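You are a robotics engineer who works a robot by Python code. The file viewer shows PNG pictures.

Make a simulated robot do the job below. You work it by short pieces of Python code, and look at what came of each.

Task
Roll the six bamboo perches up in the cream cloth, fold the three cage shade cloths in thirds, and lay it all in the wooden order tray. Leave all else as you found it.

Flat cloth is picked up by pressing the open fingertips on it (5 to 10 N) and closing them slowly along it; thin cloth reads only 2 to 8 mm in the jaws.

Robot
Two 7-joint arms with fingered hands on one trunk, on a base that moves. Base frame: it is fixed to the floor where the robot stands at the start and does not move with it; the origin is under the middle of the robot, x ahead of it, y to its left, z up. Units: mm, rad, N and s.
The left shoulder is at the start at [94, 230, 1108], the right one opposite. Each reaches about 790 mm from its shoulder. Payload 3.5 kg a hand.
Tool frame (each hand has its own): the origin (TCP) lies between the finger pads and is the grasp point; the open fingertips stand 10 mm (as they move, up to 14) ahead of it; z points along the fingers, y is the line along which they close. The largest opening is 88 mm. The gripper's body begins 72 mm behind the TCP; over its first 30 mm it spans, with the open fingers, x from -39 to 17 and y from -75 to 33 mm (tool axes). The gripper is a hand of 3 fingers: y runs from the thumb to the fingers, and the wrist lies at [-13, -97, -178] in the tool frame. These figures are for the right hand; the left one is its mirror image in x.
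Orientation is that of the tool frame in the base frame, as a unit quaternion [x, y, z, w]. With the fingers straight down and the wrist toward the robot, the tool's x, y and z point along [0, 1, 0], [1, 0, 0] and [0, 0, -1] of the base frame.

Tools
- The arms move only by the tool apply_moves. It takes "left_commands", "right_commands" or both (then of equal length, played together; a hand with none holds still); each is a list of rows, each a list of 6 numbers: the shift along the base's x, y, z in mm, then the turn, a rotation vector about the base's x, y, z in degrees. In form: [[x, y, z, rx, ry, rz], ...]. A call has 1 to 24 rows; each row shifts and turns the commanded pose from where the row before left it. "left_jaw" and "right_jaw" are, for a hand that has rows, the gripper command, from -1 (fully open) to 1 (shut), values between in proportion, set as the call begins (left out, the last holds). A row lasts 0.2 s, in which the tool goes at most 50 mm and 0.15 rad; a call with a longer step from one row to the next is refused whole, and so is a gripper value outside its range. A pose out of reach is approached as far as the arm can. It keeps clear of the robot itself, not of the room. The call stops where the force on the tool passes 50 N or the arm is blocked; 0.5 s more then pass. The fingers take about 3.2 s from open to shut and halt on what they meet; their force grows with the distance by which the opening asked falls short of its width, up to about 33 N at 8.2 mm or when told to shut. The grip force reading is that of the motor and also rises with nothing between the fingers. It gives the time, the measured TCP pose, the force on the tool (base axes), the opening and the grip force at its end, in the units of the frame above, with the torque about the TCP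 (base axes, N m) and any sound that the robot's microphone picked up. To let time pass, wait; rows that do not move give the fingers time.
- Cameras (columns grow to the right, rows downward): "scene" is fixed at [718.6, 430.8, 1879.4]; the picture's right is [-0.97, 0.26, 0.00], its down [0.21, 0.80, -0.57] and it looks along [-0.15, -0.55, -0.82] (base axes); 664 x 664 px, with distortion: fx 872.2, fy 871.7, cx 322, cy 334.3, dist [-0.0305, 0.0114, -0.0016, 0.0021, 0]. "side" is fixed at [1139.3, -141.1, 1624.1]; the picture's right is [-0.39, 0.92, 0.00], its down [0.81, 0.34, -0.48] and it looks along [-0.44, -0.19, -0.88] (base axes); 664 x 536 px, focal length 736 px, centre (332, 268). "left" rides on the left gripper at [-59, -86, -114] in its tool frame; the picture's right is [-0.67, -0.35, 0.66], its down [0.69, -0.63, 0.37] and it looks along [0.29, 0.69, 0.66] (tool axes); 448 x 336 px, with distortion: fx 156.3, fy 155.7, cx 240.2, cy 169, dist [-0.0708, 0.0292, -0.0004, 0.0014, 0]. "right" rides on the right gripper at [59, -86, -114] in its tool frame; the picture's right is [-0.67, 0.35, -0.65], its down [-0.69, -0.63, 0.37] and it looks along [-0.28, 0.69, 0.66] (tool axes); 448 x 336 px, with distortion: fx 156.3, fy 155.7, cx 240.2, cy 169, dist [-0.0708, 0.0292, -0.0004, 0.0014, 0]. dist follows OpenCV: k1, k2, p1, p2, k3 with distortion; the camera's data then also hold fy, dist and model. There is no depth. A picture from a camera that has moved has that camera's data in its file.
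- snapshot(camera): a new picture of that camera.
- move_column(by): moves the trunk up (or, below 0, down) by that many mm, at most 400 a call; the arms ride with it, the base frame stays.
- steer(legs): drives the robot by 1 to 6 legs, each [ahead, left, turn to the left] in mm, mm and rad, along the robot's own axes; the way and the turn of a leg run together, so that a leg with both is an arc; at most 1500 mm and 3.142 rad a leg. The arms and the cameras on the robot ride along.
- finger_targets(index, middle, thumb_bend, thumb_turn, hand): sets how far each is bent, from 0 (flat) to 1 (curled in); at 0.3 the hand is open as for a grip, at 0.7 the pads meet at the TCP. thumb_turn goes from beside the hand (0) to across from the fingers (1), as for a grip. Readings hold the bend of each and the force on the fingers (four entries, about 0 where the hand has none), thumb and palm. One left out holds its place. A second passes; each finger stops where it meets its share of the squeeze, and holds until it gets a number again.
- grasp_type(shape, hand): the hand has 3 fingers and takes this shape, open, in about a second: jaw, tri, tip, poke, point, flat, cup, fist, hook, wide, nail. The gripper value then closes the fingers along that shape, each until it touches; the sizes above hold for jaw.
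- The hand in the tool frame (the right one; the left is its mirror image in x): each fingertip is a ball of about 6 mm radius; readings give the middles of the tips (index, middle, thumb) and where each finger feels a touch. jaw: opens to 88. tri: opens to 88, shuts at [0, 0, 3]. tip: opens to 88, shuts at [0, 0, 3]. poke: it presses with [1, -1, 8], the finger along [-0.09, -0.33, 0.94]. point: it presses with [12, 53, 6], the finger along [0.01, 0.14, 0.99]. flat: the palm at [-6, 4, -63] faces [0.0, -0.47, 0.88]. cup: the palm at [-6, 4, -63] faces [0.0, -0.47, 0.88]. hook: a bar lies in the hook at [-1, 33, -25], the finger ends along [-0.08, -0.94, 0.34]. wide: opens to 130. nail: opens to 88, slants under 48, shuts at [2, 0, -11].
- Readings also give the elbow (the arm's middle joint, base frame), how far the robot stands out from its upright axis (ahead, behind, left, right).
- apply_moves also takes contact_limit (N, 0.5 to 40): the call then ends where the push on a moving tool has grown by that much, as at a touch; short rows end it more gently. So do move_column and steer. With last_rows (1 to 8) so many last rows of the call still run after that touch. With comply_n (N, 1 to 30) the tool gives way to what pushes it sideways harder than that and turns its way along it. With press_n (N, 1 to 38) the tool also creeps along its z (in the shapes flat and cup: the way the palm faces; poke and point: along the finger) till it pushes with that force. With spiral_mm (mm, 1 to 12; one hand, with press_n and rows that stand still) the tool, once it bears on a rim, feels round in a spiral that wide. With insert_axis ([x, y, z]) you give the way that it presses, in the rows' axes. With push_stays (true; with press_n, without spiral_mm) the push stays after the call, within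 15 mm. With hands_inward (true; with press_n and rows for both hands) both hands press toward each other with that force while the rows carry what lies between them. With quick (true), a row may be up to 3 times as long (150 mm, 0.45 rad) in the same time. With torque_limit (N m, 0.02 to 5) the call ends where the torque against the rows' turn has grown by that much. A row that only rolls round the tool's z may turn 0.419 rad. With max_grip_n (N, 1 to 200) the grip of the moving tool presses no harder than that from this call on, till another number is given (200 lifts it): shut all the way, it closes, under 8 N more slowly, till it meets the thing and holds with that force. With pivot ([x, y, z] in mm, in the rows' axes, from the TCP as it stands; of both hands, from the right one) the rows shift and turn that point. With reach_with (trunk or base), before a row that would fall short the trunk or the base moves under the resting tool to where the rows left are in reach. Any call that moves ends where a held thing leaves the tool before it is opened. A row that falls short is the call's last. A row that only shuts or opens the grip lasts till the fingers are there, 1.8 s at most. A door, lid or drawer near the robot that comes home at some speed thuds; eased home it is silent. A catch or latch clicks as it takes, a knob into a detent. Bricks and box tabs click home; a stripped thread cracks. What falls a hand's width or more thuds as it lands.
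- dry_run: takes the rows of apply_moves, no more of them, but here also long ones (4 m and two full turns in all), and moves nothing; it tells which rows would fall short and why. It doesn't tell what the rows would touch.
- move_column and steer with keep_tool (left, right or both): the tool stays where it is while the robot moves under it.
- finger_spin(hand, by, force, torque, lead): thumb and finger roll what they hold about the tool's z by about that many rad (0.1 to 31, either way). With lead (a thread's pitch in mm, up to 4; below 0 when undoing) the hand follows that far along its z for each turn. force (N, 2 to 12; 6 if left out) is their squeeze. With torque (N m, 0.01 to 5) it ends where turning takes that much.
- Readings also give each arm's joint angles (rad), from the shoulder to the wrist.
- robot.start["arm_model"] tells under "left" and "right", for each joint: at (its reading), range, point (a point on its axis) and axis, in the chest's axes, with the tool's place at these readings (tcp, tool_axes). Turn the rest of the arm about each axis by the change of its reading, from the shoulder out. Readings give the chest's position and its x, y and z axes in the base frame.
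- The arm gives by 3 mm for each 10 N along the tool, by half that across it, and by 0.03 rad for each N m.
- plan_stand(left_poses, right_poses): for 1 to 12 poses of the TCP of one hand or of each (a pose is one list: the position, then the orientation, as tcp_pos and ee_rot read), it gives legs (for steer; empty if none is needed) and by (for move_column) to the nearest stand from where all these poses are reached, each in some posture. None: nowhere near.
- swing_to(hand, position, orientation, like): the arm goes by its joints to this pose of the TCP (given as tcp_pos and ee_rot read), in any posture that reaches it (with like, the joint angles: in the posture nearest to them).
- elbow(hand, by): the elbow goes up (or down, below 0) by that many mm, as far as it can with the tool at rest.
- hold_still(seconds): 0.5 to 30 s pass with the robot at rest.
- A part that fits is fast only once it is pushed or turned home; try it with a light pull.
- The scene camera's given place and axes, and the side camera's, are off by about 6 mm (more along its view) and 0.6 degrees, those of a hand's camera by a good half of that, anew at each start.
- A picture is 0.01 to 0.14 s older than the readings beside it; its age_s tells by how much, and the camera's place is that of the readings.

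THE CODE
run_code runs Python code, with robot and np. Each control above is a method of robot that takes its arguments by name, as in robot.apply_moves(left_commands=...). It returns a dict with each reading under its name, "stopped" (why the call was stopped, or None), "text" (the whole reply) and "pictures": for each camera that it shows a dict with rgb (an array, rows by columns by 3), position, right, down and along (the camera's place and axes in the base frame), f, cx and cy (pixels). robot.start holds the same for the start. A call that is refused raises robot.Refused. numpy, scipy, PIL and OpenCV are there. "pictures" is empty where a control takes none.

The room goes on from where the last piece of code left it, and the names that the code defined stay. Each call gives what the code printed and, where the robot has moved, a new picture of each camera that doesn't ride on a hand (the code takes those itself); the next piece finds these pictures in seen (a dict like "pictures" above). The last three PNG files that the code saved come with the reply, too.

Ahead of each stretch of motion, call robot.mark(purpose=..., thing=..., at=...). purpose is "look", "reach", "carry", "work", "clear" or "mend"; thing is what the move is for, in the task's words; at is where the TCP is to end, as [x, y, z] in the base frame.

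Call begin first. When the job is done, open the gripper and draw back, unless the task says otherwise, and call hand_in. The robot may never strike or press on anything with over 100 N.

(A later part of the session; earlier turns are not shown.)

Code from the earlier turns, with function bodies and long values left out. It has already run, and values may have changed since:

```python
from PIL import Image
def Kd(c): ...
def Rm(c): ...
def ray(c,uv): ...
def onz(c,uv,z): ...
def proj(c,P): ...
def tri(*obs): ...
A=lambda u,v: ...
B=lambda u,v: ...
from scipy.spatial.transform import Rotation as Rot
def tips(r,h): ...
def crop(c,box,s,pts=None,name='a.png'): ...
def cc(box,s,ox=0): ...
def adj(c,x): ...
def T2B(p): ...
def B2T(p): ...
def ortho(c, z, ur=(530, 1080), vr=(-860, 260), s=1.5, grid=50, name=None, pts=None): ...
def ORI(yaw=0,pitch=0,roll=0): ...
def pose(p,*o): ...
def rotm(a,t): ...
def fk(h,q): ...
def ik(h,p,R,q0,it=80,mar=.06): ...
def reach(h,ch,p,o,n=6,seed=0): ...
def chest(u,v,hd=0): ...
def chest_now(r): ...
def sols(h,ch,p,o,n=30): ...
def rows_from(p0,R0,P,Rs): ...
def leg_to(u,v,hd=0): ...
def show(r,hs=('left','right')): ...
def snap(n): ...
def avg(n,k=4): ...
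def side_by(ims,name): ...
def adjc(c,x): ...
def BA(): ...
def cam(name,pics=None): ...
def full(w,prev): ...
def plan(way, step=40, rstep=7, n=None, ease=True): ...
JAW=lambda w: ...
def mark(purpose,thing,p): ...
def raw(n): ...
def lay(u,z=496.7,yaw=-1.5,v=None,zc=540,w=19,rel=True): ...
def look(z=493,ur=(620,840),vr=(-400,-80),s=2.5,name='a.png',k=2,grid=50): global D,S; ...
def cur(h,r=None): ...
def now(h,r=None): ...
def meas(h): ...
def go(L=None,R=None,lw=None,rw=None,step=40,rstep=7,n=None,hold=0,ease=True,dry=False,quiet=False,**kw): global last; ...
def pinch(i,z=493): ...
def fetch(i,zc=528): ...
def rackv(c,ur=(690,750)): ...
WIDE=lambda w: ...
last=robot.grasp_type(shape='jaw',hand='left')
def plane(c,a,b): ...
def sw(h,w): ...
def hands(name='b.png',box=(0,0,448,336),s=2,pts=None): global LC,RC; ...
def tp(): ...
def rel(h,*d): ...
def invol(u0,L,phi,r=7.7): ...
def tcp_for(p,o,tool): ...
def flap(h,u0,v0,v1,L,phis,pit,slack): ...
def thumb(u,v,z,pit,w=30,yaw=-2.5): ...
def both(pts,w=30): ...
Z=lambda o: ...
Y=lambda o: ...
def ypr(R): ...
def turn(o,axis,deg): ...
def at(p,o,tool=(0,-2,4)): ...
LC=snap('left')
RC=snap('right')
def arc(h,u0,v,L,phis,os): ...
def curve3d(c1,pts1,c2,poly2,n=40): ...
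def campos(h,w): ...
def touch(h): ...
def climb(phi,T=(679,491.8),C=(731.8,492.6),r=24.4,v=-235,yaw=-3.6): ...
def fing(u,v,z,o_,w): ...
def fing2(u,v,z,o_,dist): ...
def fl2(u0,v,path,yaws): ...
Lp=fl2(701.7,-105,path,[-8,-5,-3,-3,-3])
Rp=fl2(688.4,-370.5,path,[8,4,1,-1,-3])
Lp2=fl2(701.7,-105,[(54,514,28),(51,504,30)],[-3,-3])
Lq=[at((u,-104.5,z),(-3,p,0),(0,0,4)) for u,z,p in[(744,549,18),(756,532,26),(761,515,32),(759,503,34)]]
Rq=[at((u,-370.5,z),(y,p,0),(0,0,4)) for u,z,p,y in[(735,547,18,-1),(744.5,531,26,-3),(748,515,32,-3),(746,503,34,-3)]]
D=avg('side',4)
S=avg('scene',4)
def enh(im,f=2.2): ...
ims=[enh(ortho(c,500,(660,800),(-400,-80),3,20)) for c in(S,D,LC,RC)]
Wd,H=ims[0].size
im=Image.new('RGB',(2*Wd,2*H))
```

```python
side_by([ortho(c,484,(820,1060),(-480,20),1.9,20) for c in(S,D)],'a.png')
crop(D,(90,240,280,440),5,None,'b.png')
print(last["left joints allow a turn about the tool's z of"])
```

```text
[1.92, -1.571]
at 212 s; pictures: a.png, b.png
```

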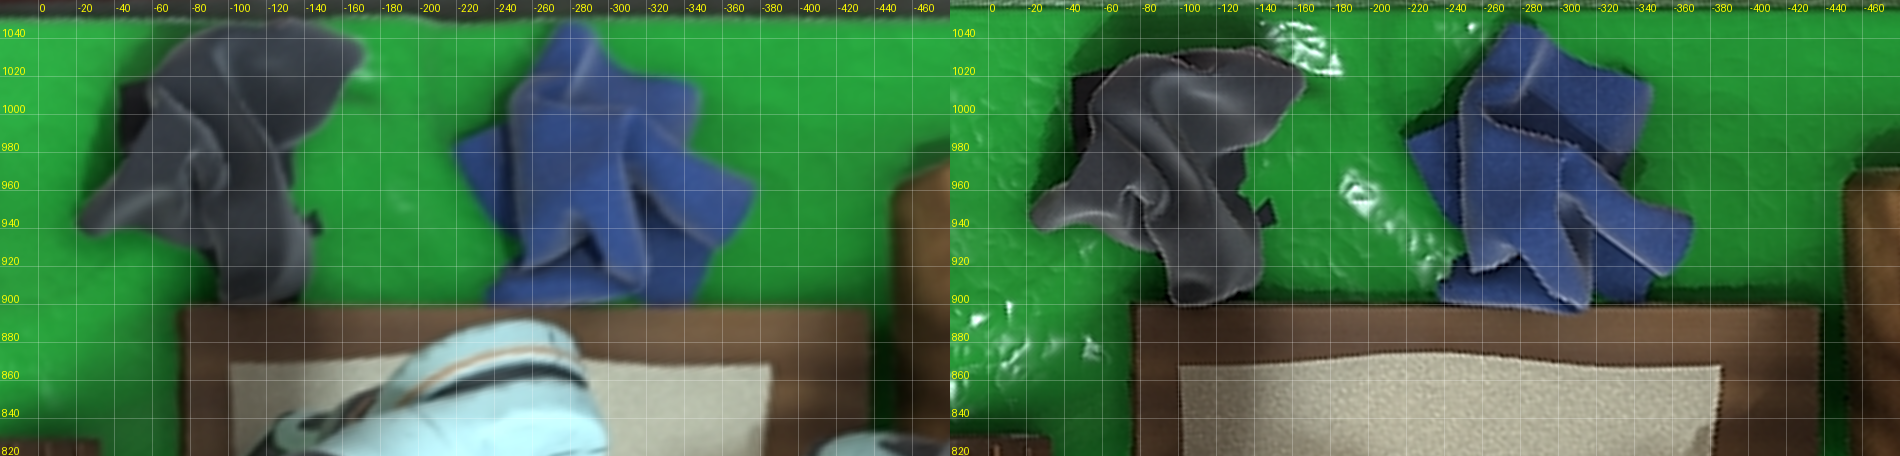

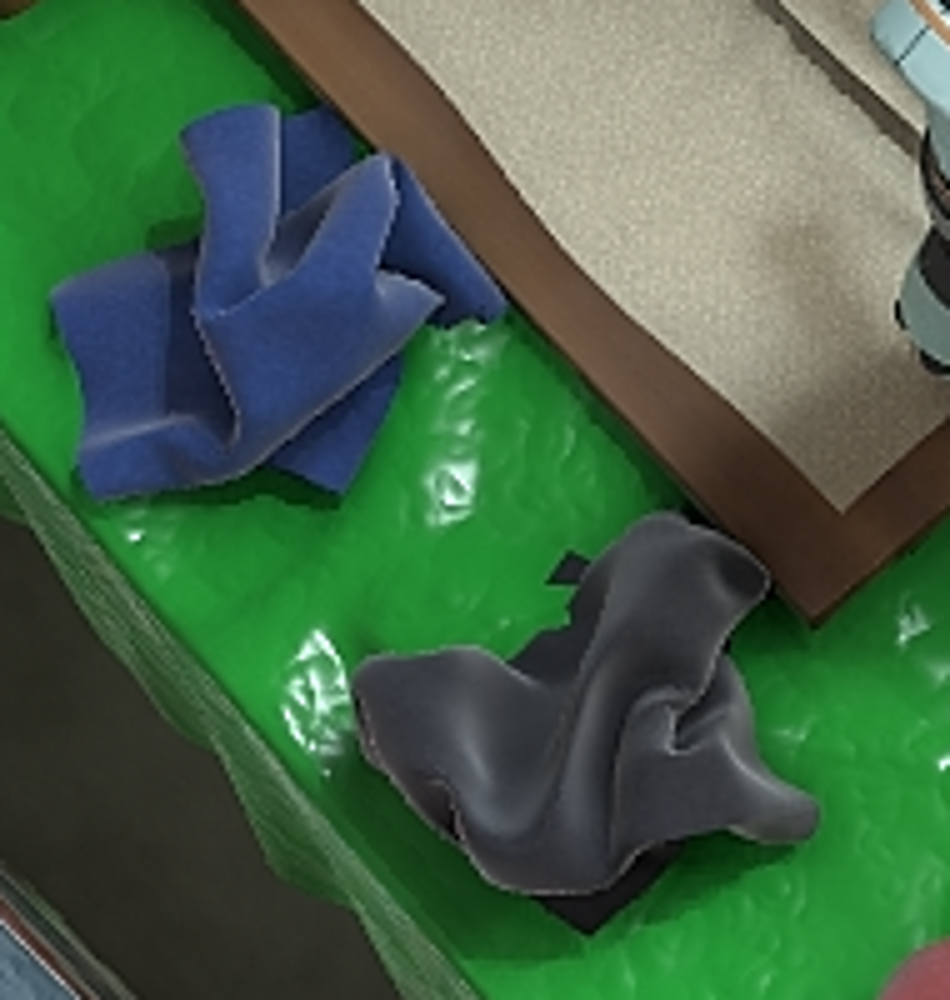

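```python
def thb(u,v,z,o_,dist): return (*tcp_for((u,v,z),o_,(0,-dist/2,2.5)),*o_)
def tailway(v0,v1):
    return [thb(851,v0,500,(0,-3,0),22.6),thb(851,v0,490.5,(0,-3,0),22.6),thb(885,v1,490.5,(0,-3,0),22.6),thb(885,v1,490.5,(0,17,0),34),thb(885,v1,490.5,(0,23,0),24)]
go(L=tailway(-128,-166),R=tailway(-367,-405),n=22,dry=True)
print(sw('left',tailway(-128,-166)[-1]),sw('right',tailway(-367,-405)[-1]))
```

```text
22 every row is in reach
left fingertips at the last pose, as now bent (base frame): [[758.0, -516.0, 483.0], [765.0, -504.0, 482.0], [752.0, -508.0, 488.0]]
right fingertips at the last pose, as now bent (base frame): [[660.0, -726.0, 486.0], [654.0, -738.0, 486.0], [653.0, -728.0, 487.0]]
(array([ 877., -153.,  690.]), 554) (array([ 877., -418.,  690.]), 533)
at 212 s; pictures: scene, side
```

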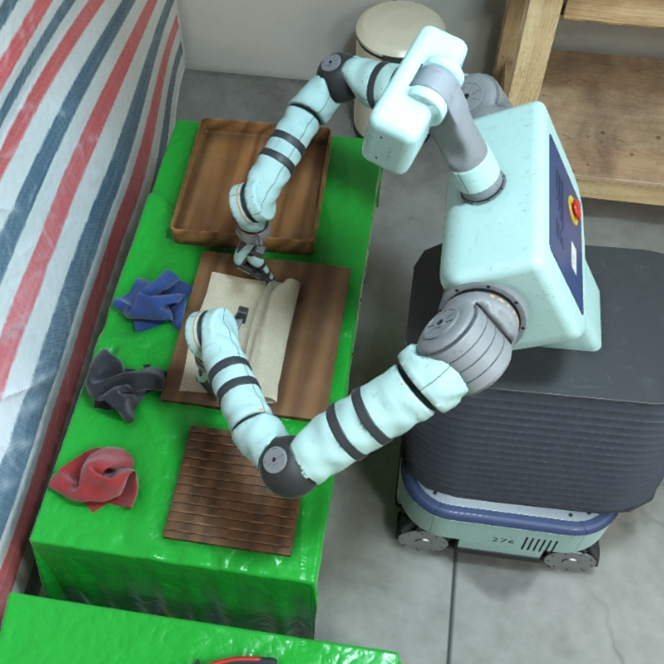

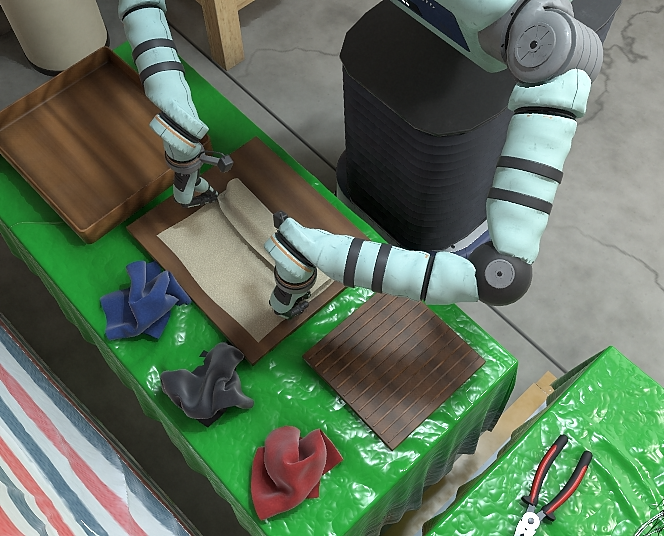

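```python
mark('work','cream cloth',(757,-102.5,498))
go(L=[(758,-103,498.3,-3,26,0)],R=[(746,-372,497.2,-3,26,0)],n=3,hold=1)
c1=snap('side')
mark('clear','cream cloth',(790,-105,520))
go(L=[(758,-102.5,500,-3,26,0)],R=[(746,-372.5,499,-3,26,0)],lw=14,rw=14,n=2,hold=1,quiet=True,max_grip_n=9)
Lt=tailway(-128,-166);Rt=tailway(-367,-405)
mark('reach','cream cloth',Lt[1])
go(L=[(764,-98,516,-3,22,0),(820,-118,522,-1,6,0),Lt[0]],R=[(752,-377,516,-3,22,0),(815,-370,522,-1,6,0),Rt[0]],n=8)
hands();look(493,(640,940),(-450,-60),2.2,k=2)
```

```text
L T [ 757.4 -102.1  497. ] ypr [-3.3 26.  -0.1] F [ 1.3 -1.5 -0.7] w 5.6 g 3.7 ff [0.0, 0.0, 0.0, 0.0, 0.0, 0.0]
R T [ 745.7 -372.6  497.9] ypr [-3.1 26.5 -0.2] F [ 2.5 -0.3  2.2] w 0.0 g 9.6 ff [0.0, 0.0, 0.0, 0.0, 0.0, 0.0]
t 212.6
L T [ 861.3 -126.9  502.1] ypr [-0. -3. -0.] F [-0.7  0.8  0.1] w 14.6 g 0.1 ff [0.0, 0.0, 0.1, 0.0, 0.1, 0.1]
R T [ 862.  -367.3  503.6] ypr [-0.1 -2.7 -0.4] F [0.6 0.6 1.5] w 16.0 g 0.1 ff [0.1, 0.0, 0.1, 0.0, 0.0, 0.0]
t 217.7
at 218 s; pictures: scene, side, b.png, a.png
```

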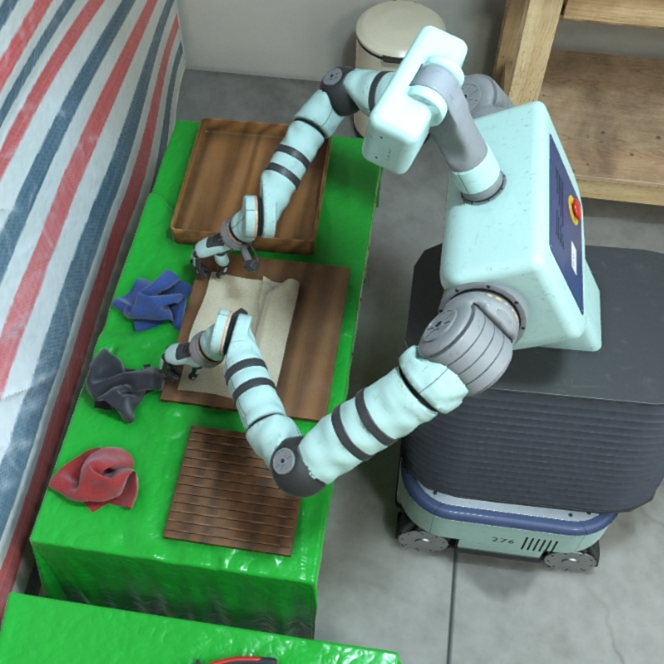

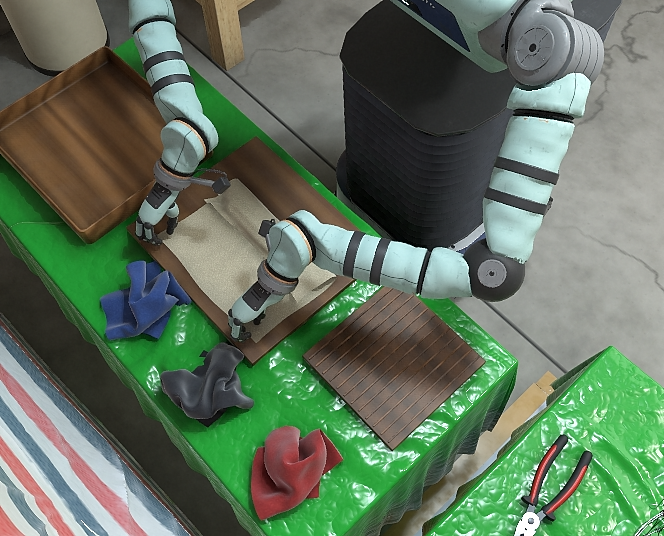

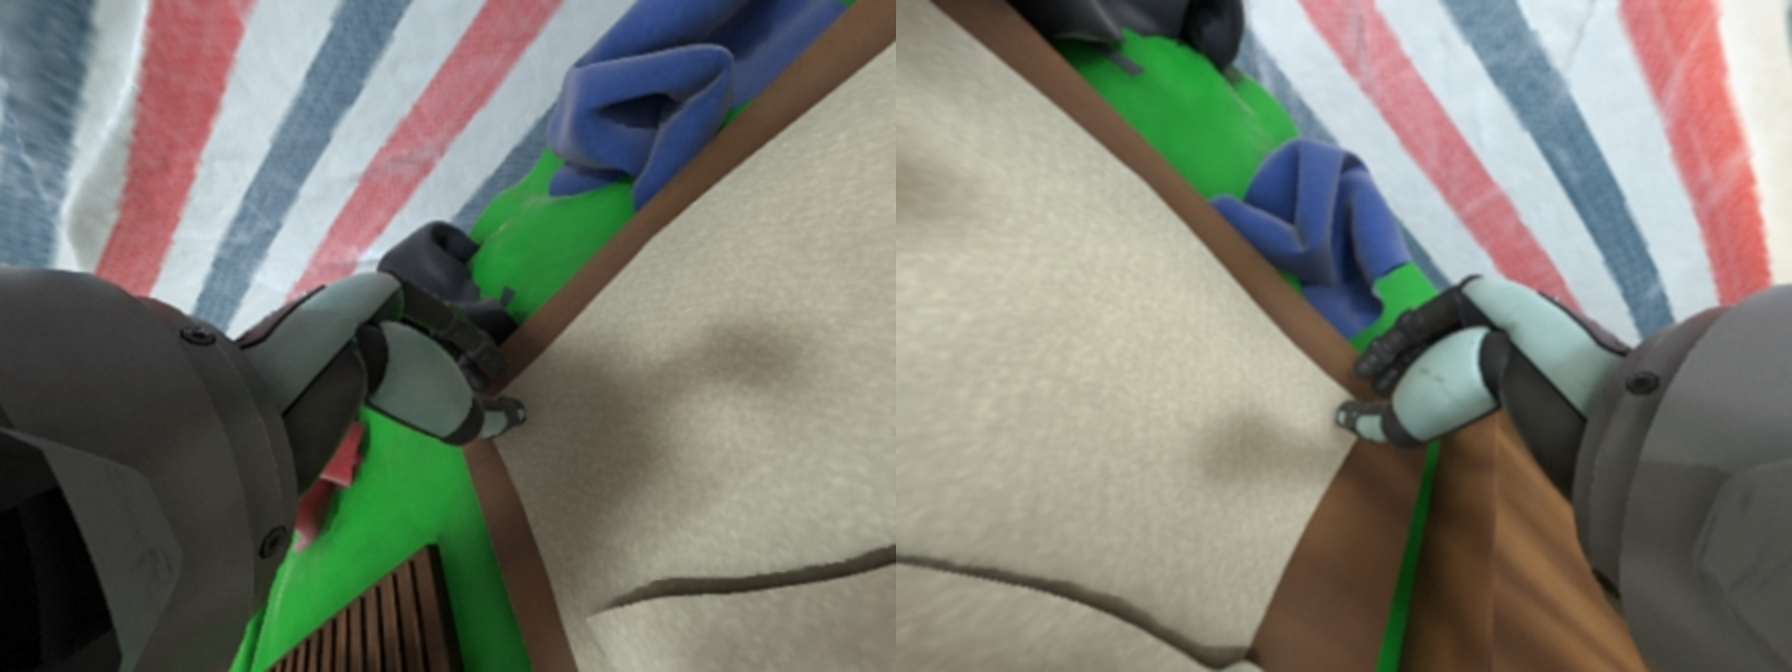

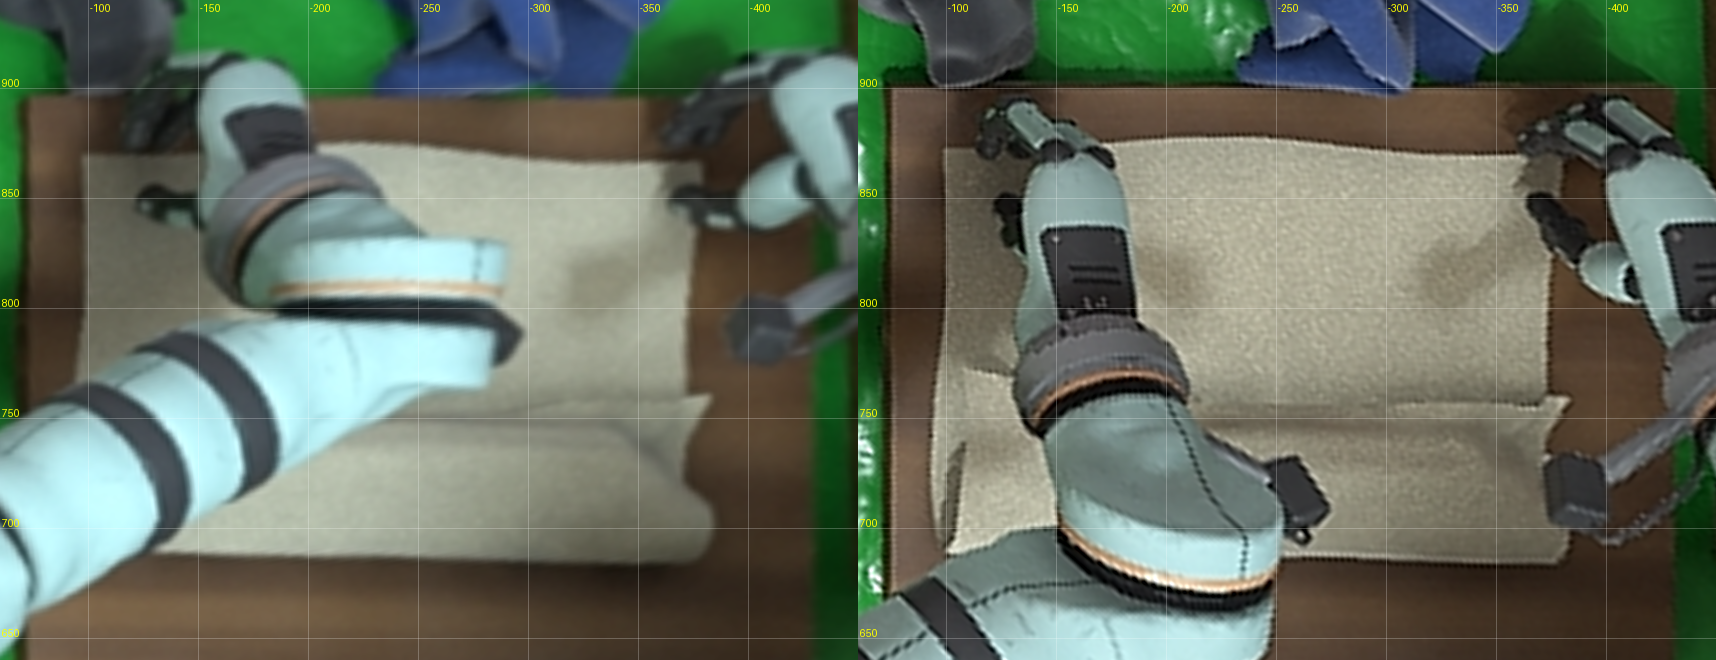

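```python
oo=(0,-4,0)
go(L=[thb(852,-129,493,oo,27)],R=[thb(850.5,-367,491.8,oo,28)],n=2,quiet=True)
l0=now('left');r0=now('right')
mark('work','cream cloth',l0[:3]+[35,-38,0])
go(L=[l0,l0+[4,-8,0,0,0,0],l0+[16,-24,0,0,0,0],l0+[35,-38,0,0,0,0]][1:],R=[r0,r0+[4,-8,0,0,0,0],r0+[16,-24,0,0,0,0],r0+[35.5,-38.5,0,0,0,0]][1:],n=9,press_n=5)
hands();look(486,(660,960),(-460,-70),2.2,k=2)
print(last['left_fingertips'],last['right_fingertips'])
```

```text
L T [ 899.6 -166.7  495.7] ypr [-0.  -4.1  0.2] F [-0.5 -0.1  4.3] w 12.9 g 0.2 ff [0.1, 0.0, 0.0, 0.0, 0.5, 0.1]
R T [ 899.5 -406.   495.4] ypr [-0.2 -3.7 -0.2] F [1.5 1.5 3.3] w 15.1 g 0.0 ff [0.1, 0.0, 0.0, 0.1, 0.6, 0.0]
t 220.8
[[-5.7, 12.5, 2.8], [8.8, 13.7, 2.7], [-1.5, -12.2, 1.7]] [[4.2, 12.4, 4.0], [-8.5, 13.2, 3.5], [-1.1, -14.2, 2.4]]
at 221 s; pictures: scene, side, b.png, a.png
```

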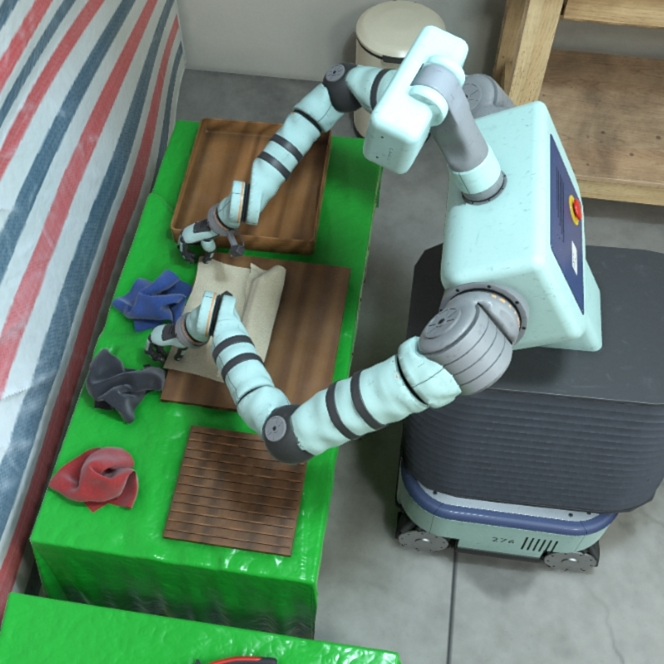

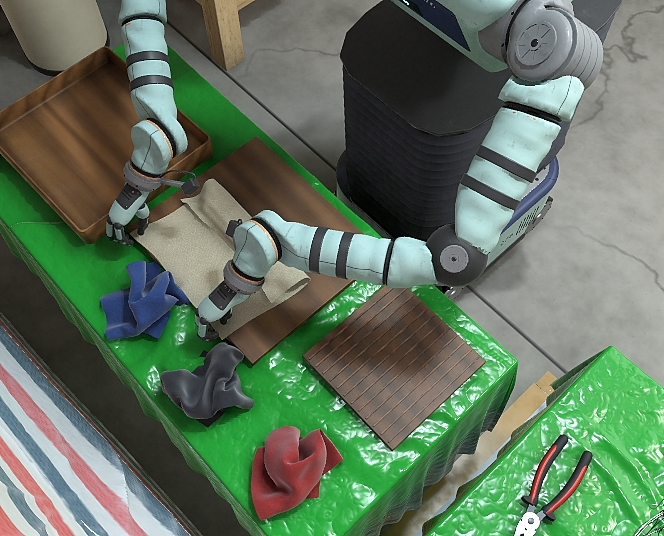

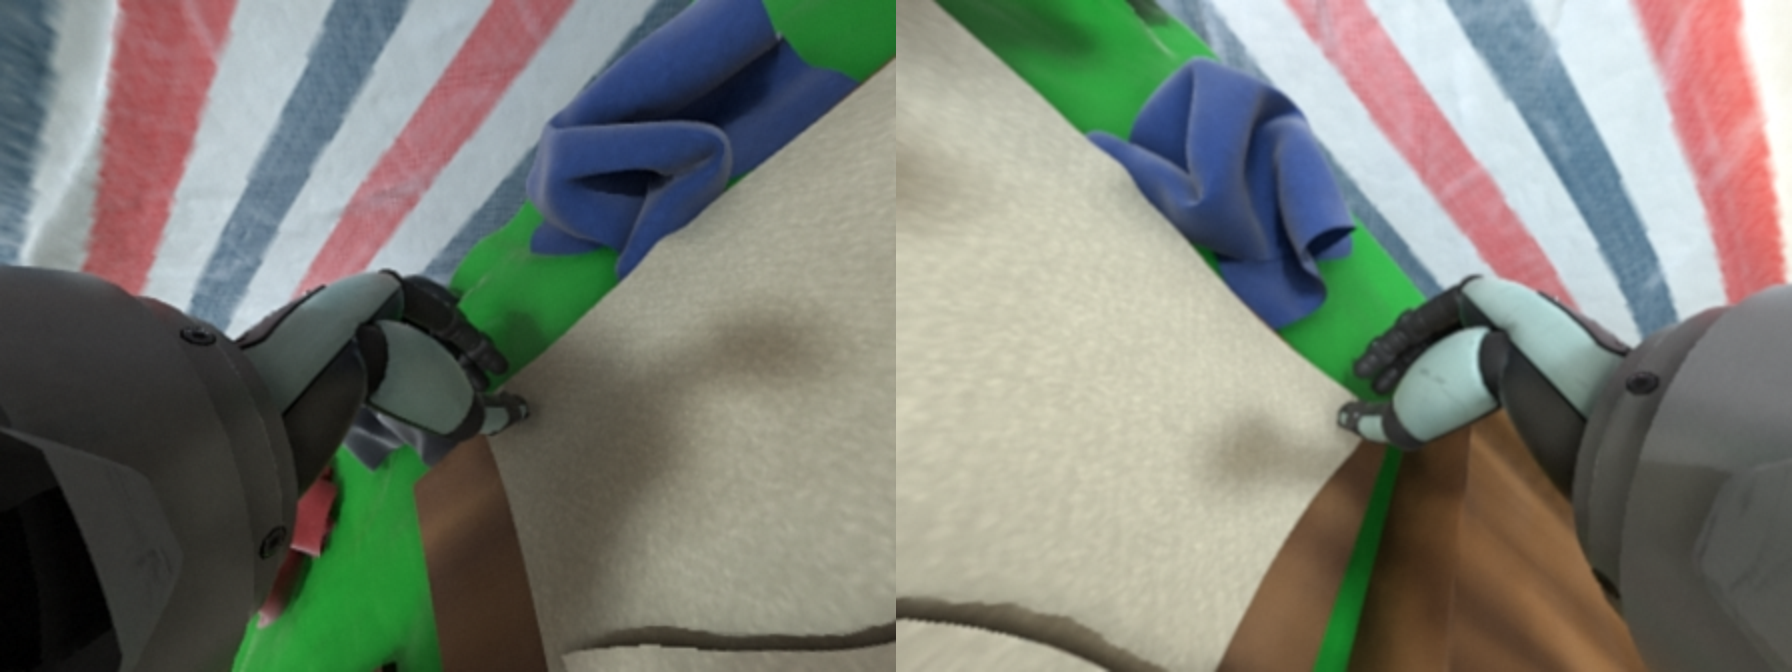

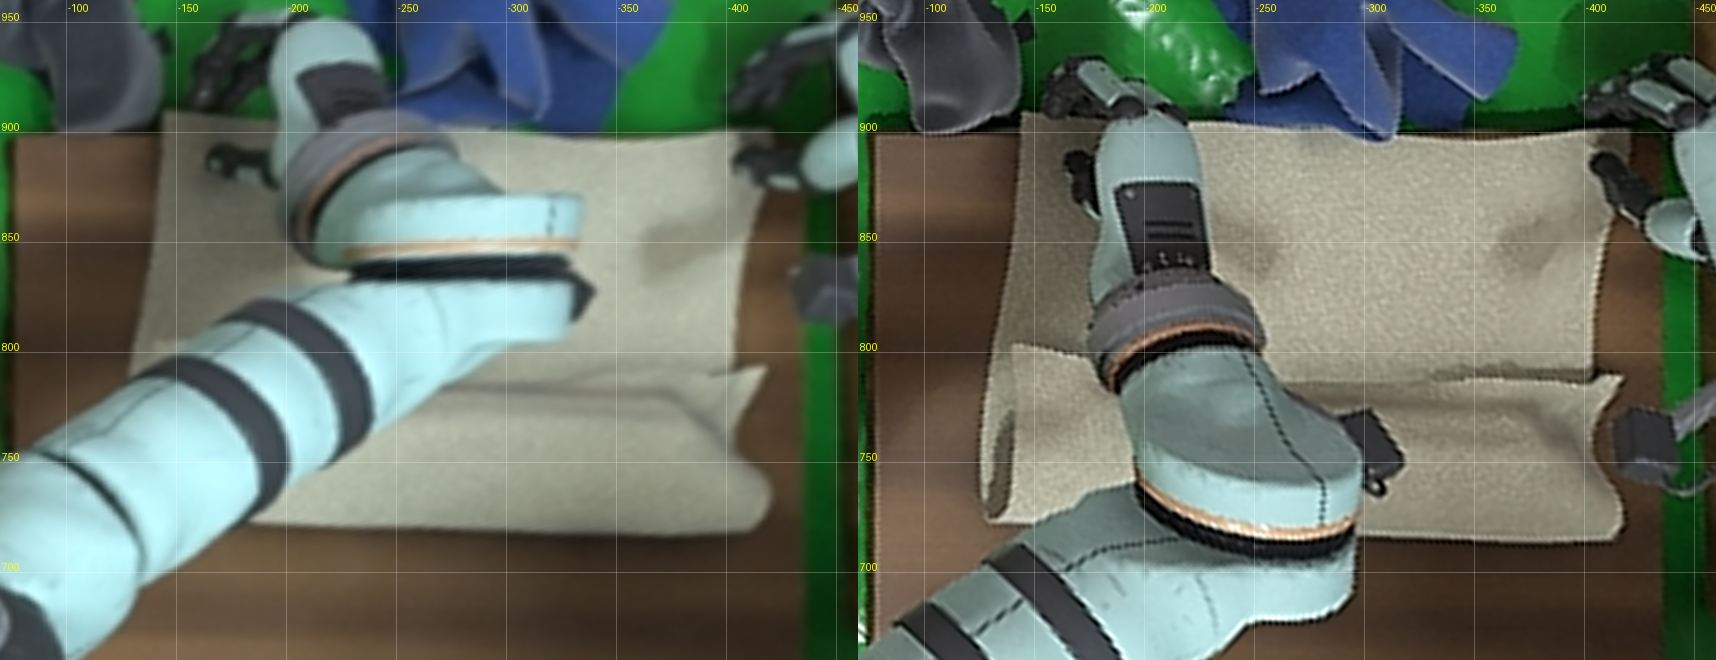

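```python
def tipT(h,i):
    return B2T(np.array(last[h+'_tcp_pos'])+Rot.from_quat(last[h+'_ee_rot']).apply(last[h+'_fingertips'][i]))
TL=tipT('left',2);TR=tipT('right',2);print(TL,TR)
def th2(T,du,pit,dist,zt,dz=0): return (*tcp_for((T[0]+du,T[1]+1.2,T[2]+dz),(0,pit,0),(0,-dist/2,zt)),0,pit,0)
mark('reach','cream cloth',(897,-167,492))
go(L=[th2(TL,0.5,-1,33,1.8),th2(TL,1,14,35,1.8)],R=[th2(TR,5,-1,33,2.4),th2(TR,5.5,13,35,2.4)],lw=22,rw=22,n=5,max_grip_n=9)
print([tipT(h,i).round(1) for h in('left','right') for i in range(3)])
go(L=[th2(TL,1,18,27,1.8),th2(TL,1,22,21,1.8)],R=[th2(TR,5.5,17,27,2.4),th2(TR,5.5,22,20,2.4)],lw=8,rw=7,n=3,hold=1,max_grip_n=9)
print([tipT(h,i).round(1) for h in('left','right') for i in range(3)])
c1=snap('left');c2=snap('right');c3=snap('side');c4=snap('scene')
side_by([crop(c1,(200,150,300,250),6,None,None),crop(c2,(180,150,280,250),6,None,None)],'a.png')
side_by([crop(c3,(185,290,255,360),8,None,None),crop(c3,(105,195,175,265),8,None,None)],'b.png')
```

```text
[ 887.5 -168.2  493.1] [ 885.5 -407.1  492.1]
L T [ 906.7 -166.7  489.1] ypr [-0.1 14.  -0.3] F [ 0.5 -0.2  0.1] w 22.7 g 0.0 ff [0.0, 0.0, 0.0, 0.0, 0.0, 0.1]
R T [ 908.8 -405.7  489.9] ypr [ 0.  13.2  0.2] F [ 1.2 -1.   1.2] w 22.1 g 0.1 ff [0.1, 0.0, 0.0, 0.1, 0.1, 0.1]
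t 222.9
[array([ 921.6, -172.1,  481.4]), array([ 922. , -157.6,  482.5]), array([ 888.9, -166.6,  491.6]), array([ 923.7, -401.2,  482.3]), array([ 925.1, -415.3,  483.1]), array([ 890.2, -405.8,  490.8])]
L T [ 899.7 -166.   489.5] ypr [-0.2 21.9 -0.5] F [ 1.9 -0.7  0.7] w 7.0 g 4.6 ff [1.6, 0.3, 0.0, 0.1, 0.0, 0.1]
R T [ 902.2 -406.   489.7] ypr [-0.  21.7  0.3] F [ 1.9 -0.6  2.3] w 6.7 g 0.0 ff [0.0, 0.0, 0.1, 0.0, 0.2, 0.0]
t 224.1
[array([ 903.5, -170.7,  485.9]), array([ 905.7, -156.9,  484.9]), array([ 893.9, -167.3,  490.7]), array([ 908.6, -400.9,  483.5]), array([ 910.6, -415.5,  483.4]), array([ 890.6, -405.9,  490.9])]
at 224 s; pictures: scene, side, a.png, b.png
```

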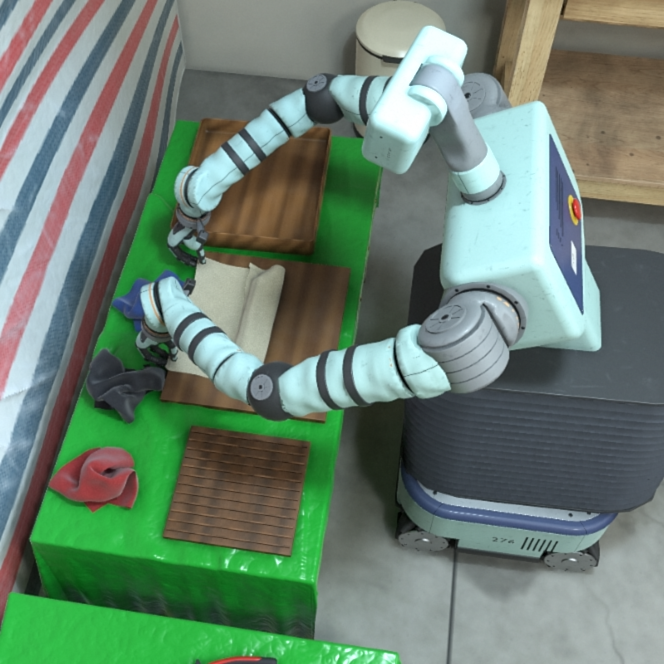

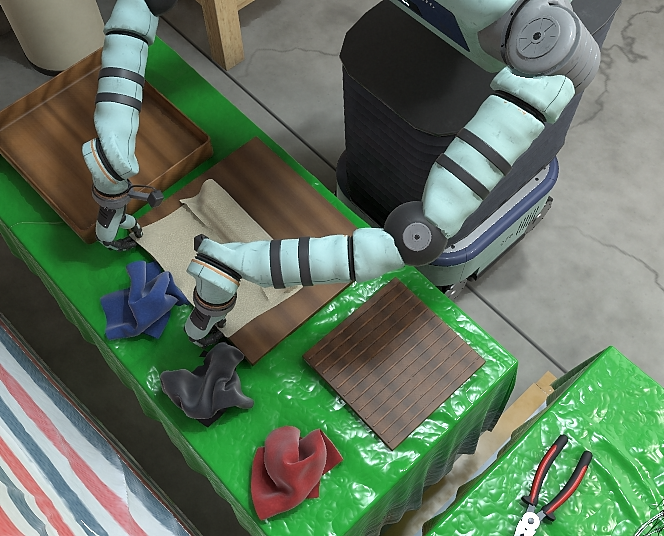

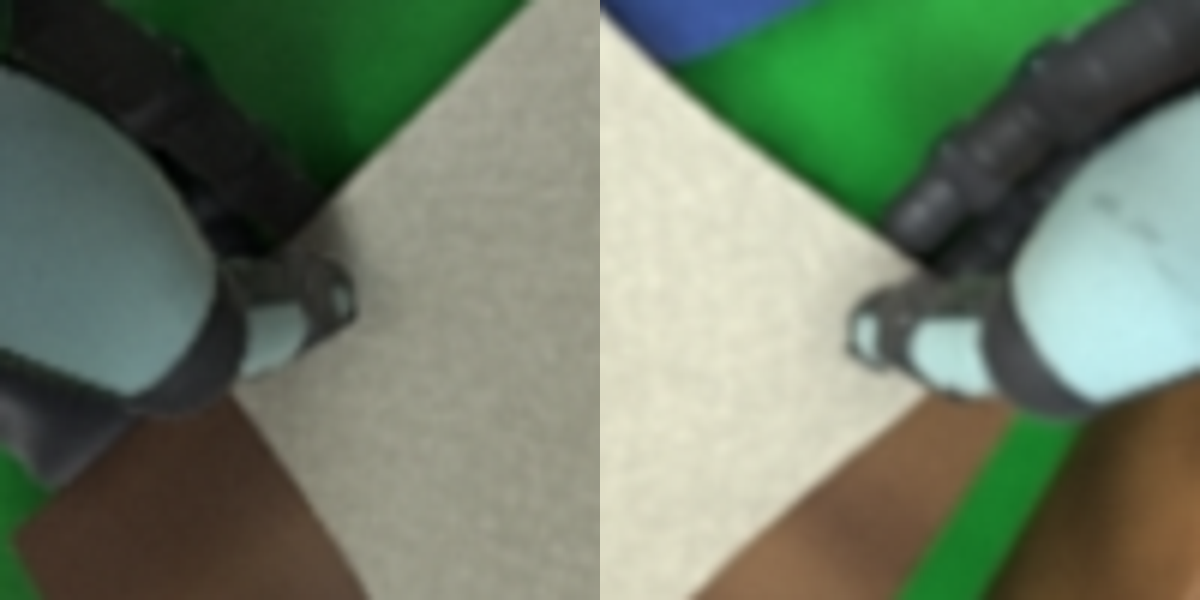

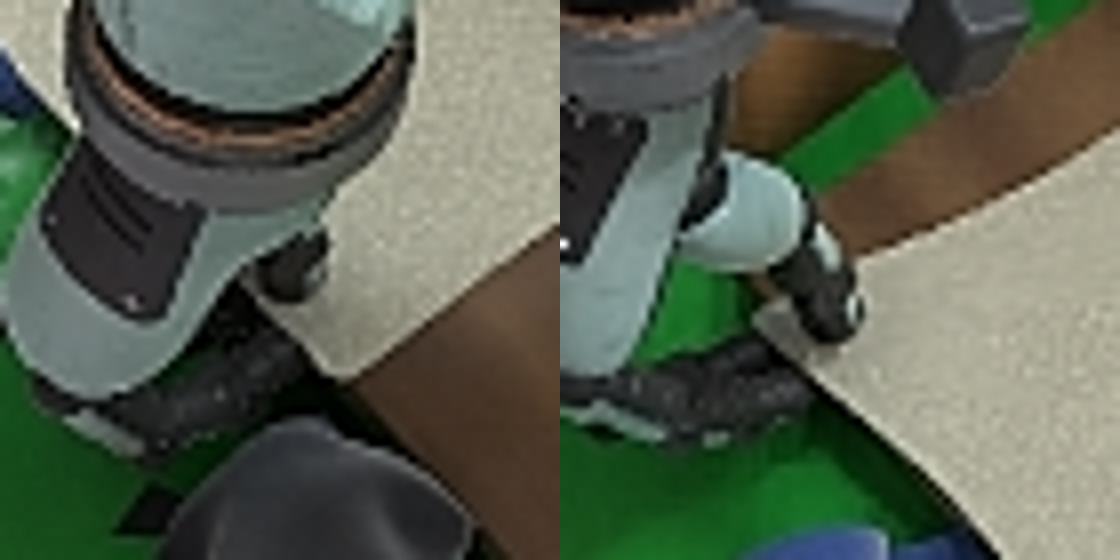

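```python
go(L=[rel('left',0.5,0,0.8)],R=[rel('right',0.5,0,0.5)],lw=0,rw=0,n=2,hold=2,max_grip_n=10)
print([tipT(h,i).round(1) for h in('left','right') for i in range(3)])
mark('work','cream cloth',(888,-167,535))
go(L=[(900,-166.5,503,0,19,0),(886,-166,536,0,14,0)],R=[(900.5,-406,503,0,19,0),(881,-406,535,0,14,0)],n=6)
hands();look(500,(660,960),(-460,-70),2.2,k=1)
```

```text
L T [ 900.  -166.3  490.1] ypr [-0.2 21.9 -0.5] F [ 4.   0.9 -0.2] w 3.9 g 4.7 ff [2.3, 0.6, 0.0, 0.0, 0.0, 0.0]
R T [ 902.6 -405.9  490. ] ypr [-0.  21.7  0.3] F [ 2.3 -2.6  5.4] w 0.0 g 5.4 ff [0.4, 1.1, 0.0, 0.1, 0.0, 0.0]
t 225.9
[array([ 904.1, -171.2,  485.2]), array([ 905. , -157.5,  486.4]), array([ 893.6, -165.8,  491.2]), array([ 903. , -400.8,  486.1]), array([ 903.6, -414.8,  487. ]), array([ 894.3, -405.7,  491.4])]
L T [ 886.5 -164.9  534.2] ypr [-0.1 14.1 -0.1] F [ 1.1 -0.4 -1.7] w 0.6 g 10.1 ff [0.0, 0.0, 0.0, 0.1, 0.0, 0.1]
R T [ 881.2 -406.5  533.9] ypr [-0.1 14.2  0.1] F [ 2.1  1.4 -0.3] w 0.0 g 9.9 ff [0.0, 0.1, 0.0, 0.0, 0.1, 0.1]
t 227.5
at 228 s; pictures: scene, side, b.png, a.png
```

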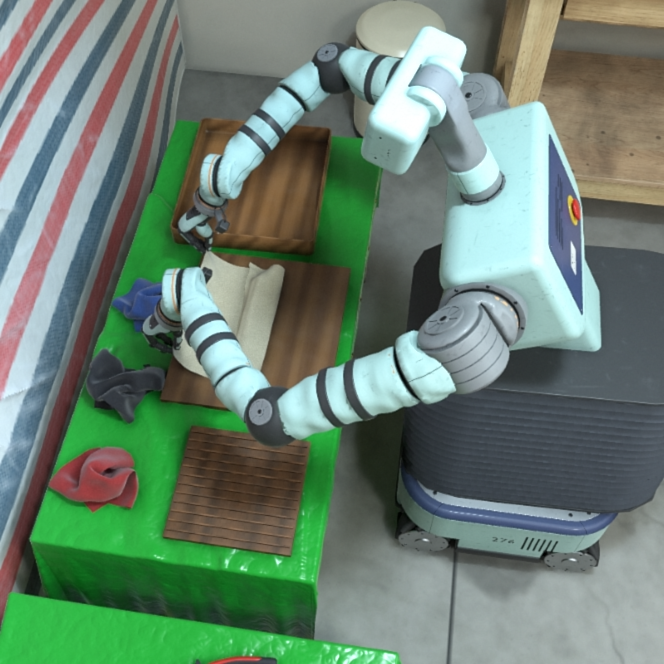

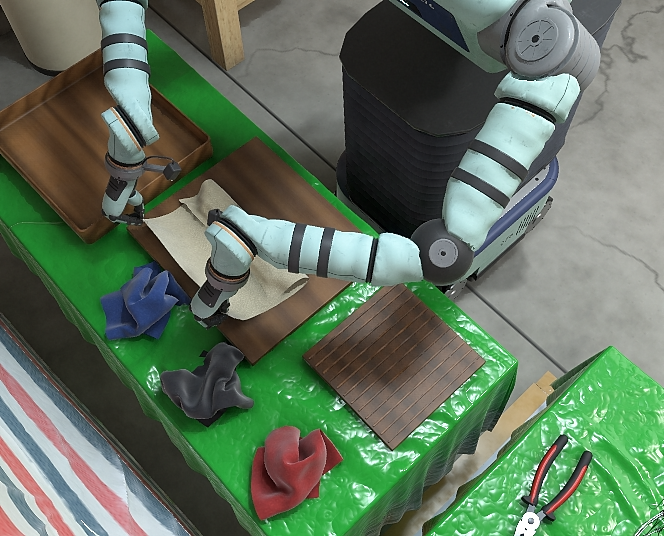

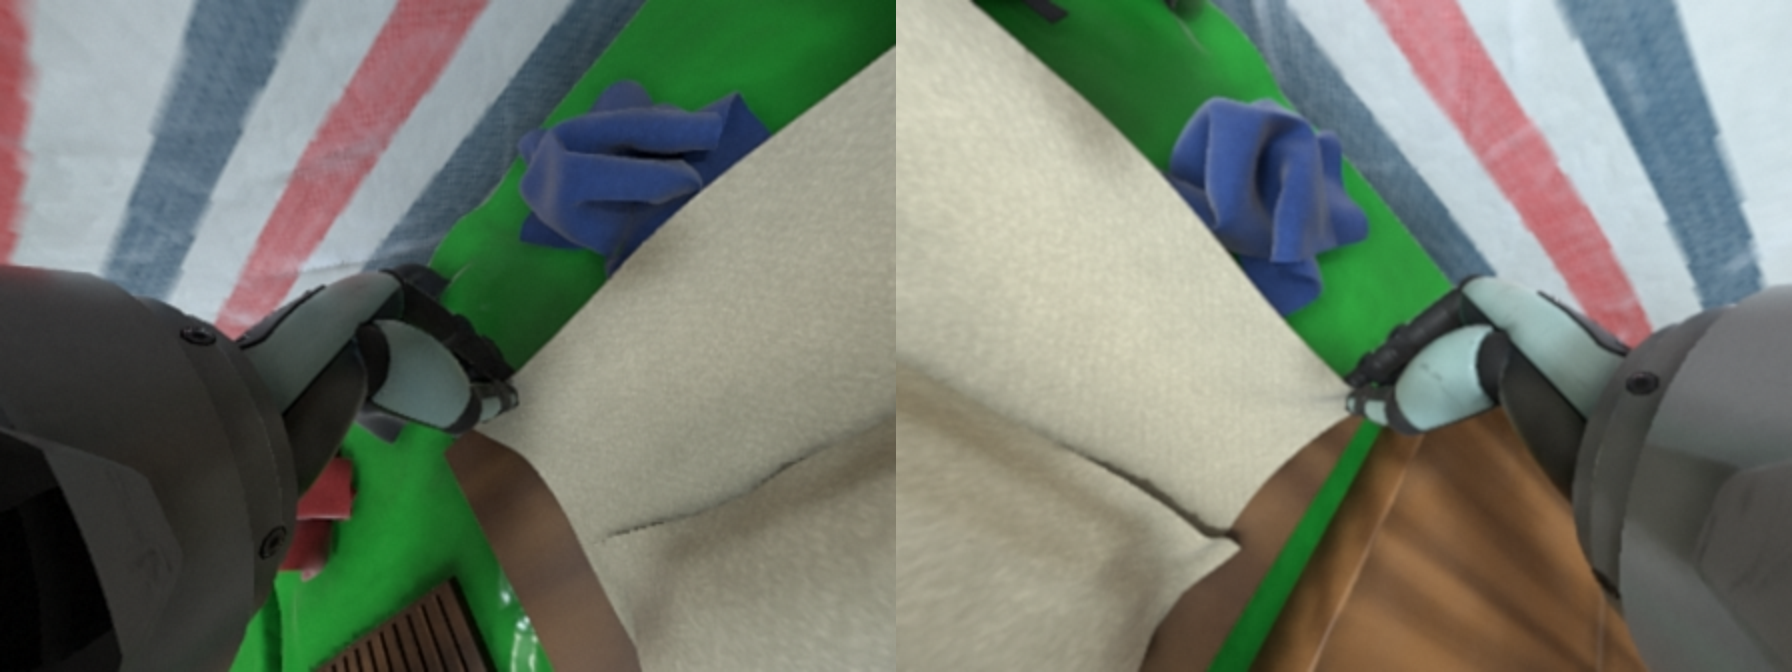

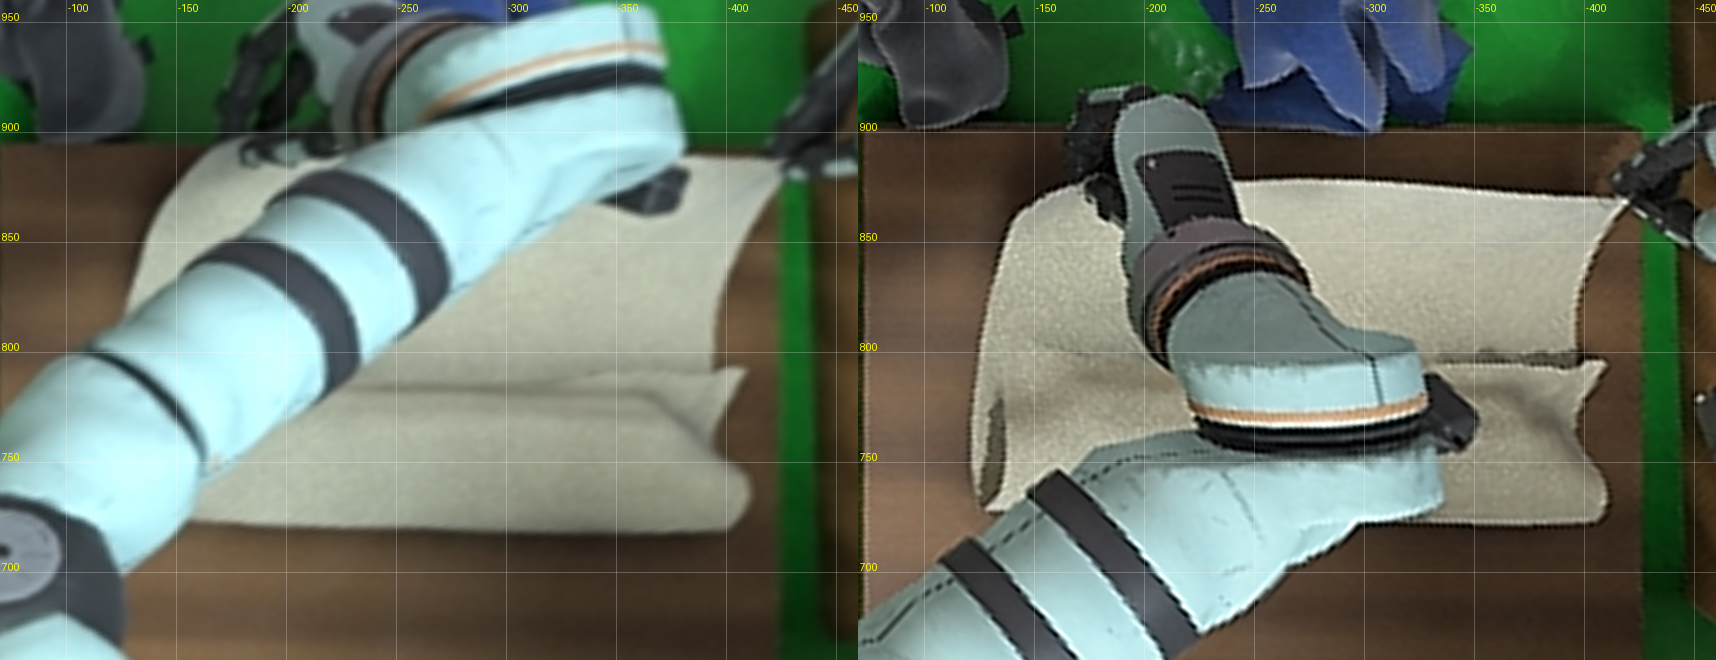

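```python
Lq=[at((u,v,z),(-2,p,0),(0,0,4)) for u,v,z,p in[(846,-164,574,8),(785,-162,594,0),(736,-161,581,-9),(706,-160,551,-19),(697,-160,516,-27),(703,-160,494,-30)]]
Rq=[at((u,v,z),(-2,p,0),(0,0,4)) for u,v,z,p in[(841,-405,579,8),(777,-403,599,0),(725,-402,585,-9),(693,-401,554,-19),(683,-401,516,-27),(690,-401,494,-30)]]
mark('work','cream cloth',Lq[-1])
go(L=Lq[:3],R=Rq[:3],n=11)
hands();look(500,(620,920),(-460,-70),2.2,k=1)
```

```text
L T [ 734.9 -160.3  583.9] ypr [-1.9 -8.9 -0.2] F [ 2.4 -1.5 -0.1] w 0.0 g 9.5 ff [0.1, 0.0, 0.0, 0.0, 0.0, 0.0]
R T [ 724.8 -401.8  588.2] ypr [-2.1 -9.2  0.2] F [ 3.1  1.6 -0.3] w 0.0 g 9.7 ff [0.0, 0.0, 0.0, 0.1, 0.1, 0.0]
t 230.8
at 231 s; pictures: scene, side, b.png, a.png
```

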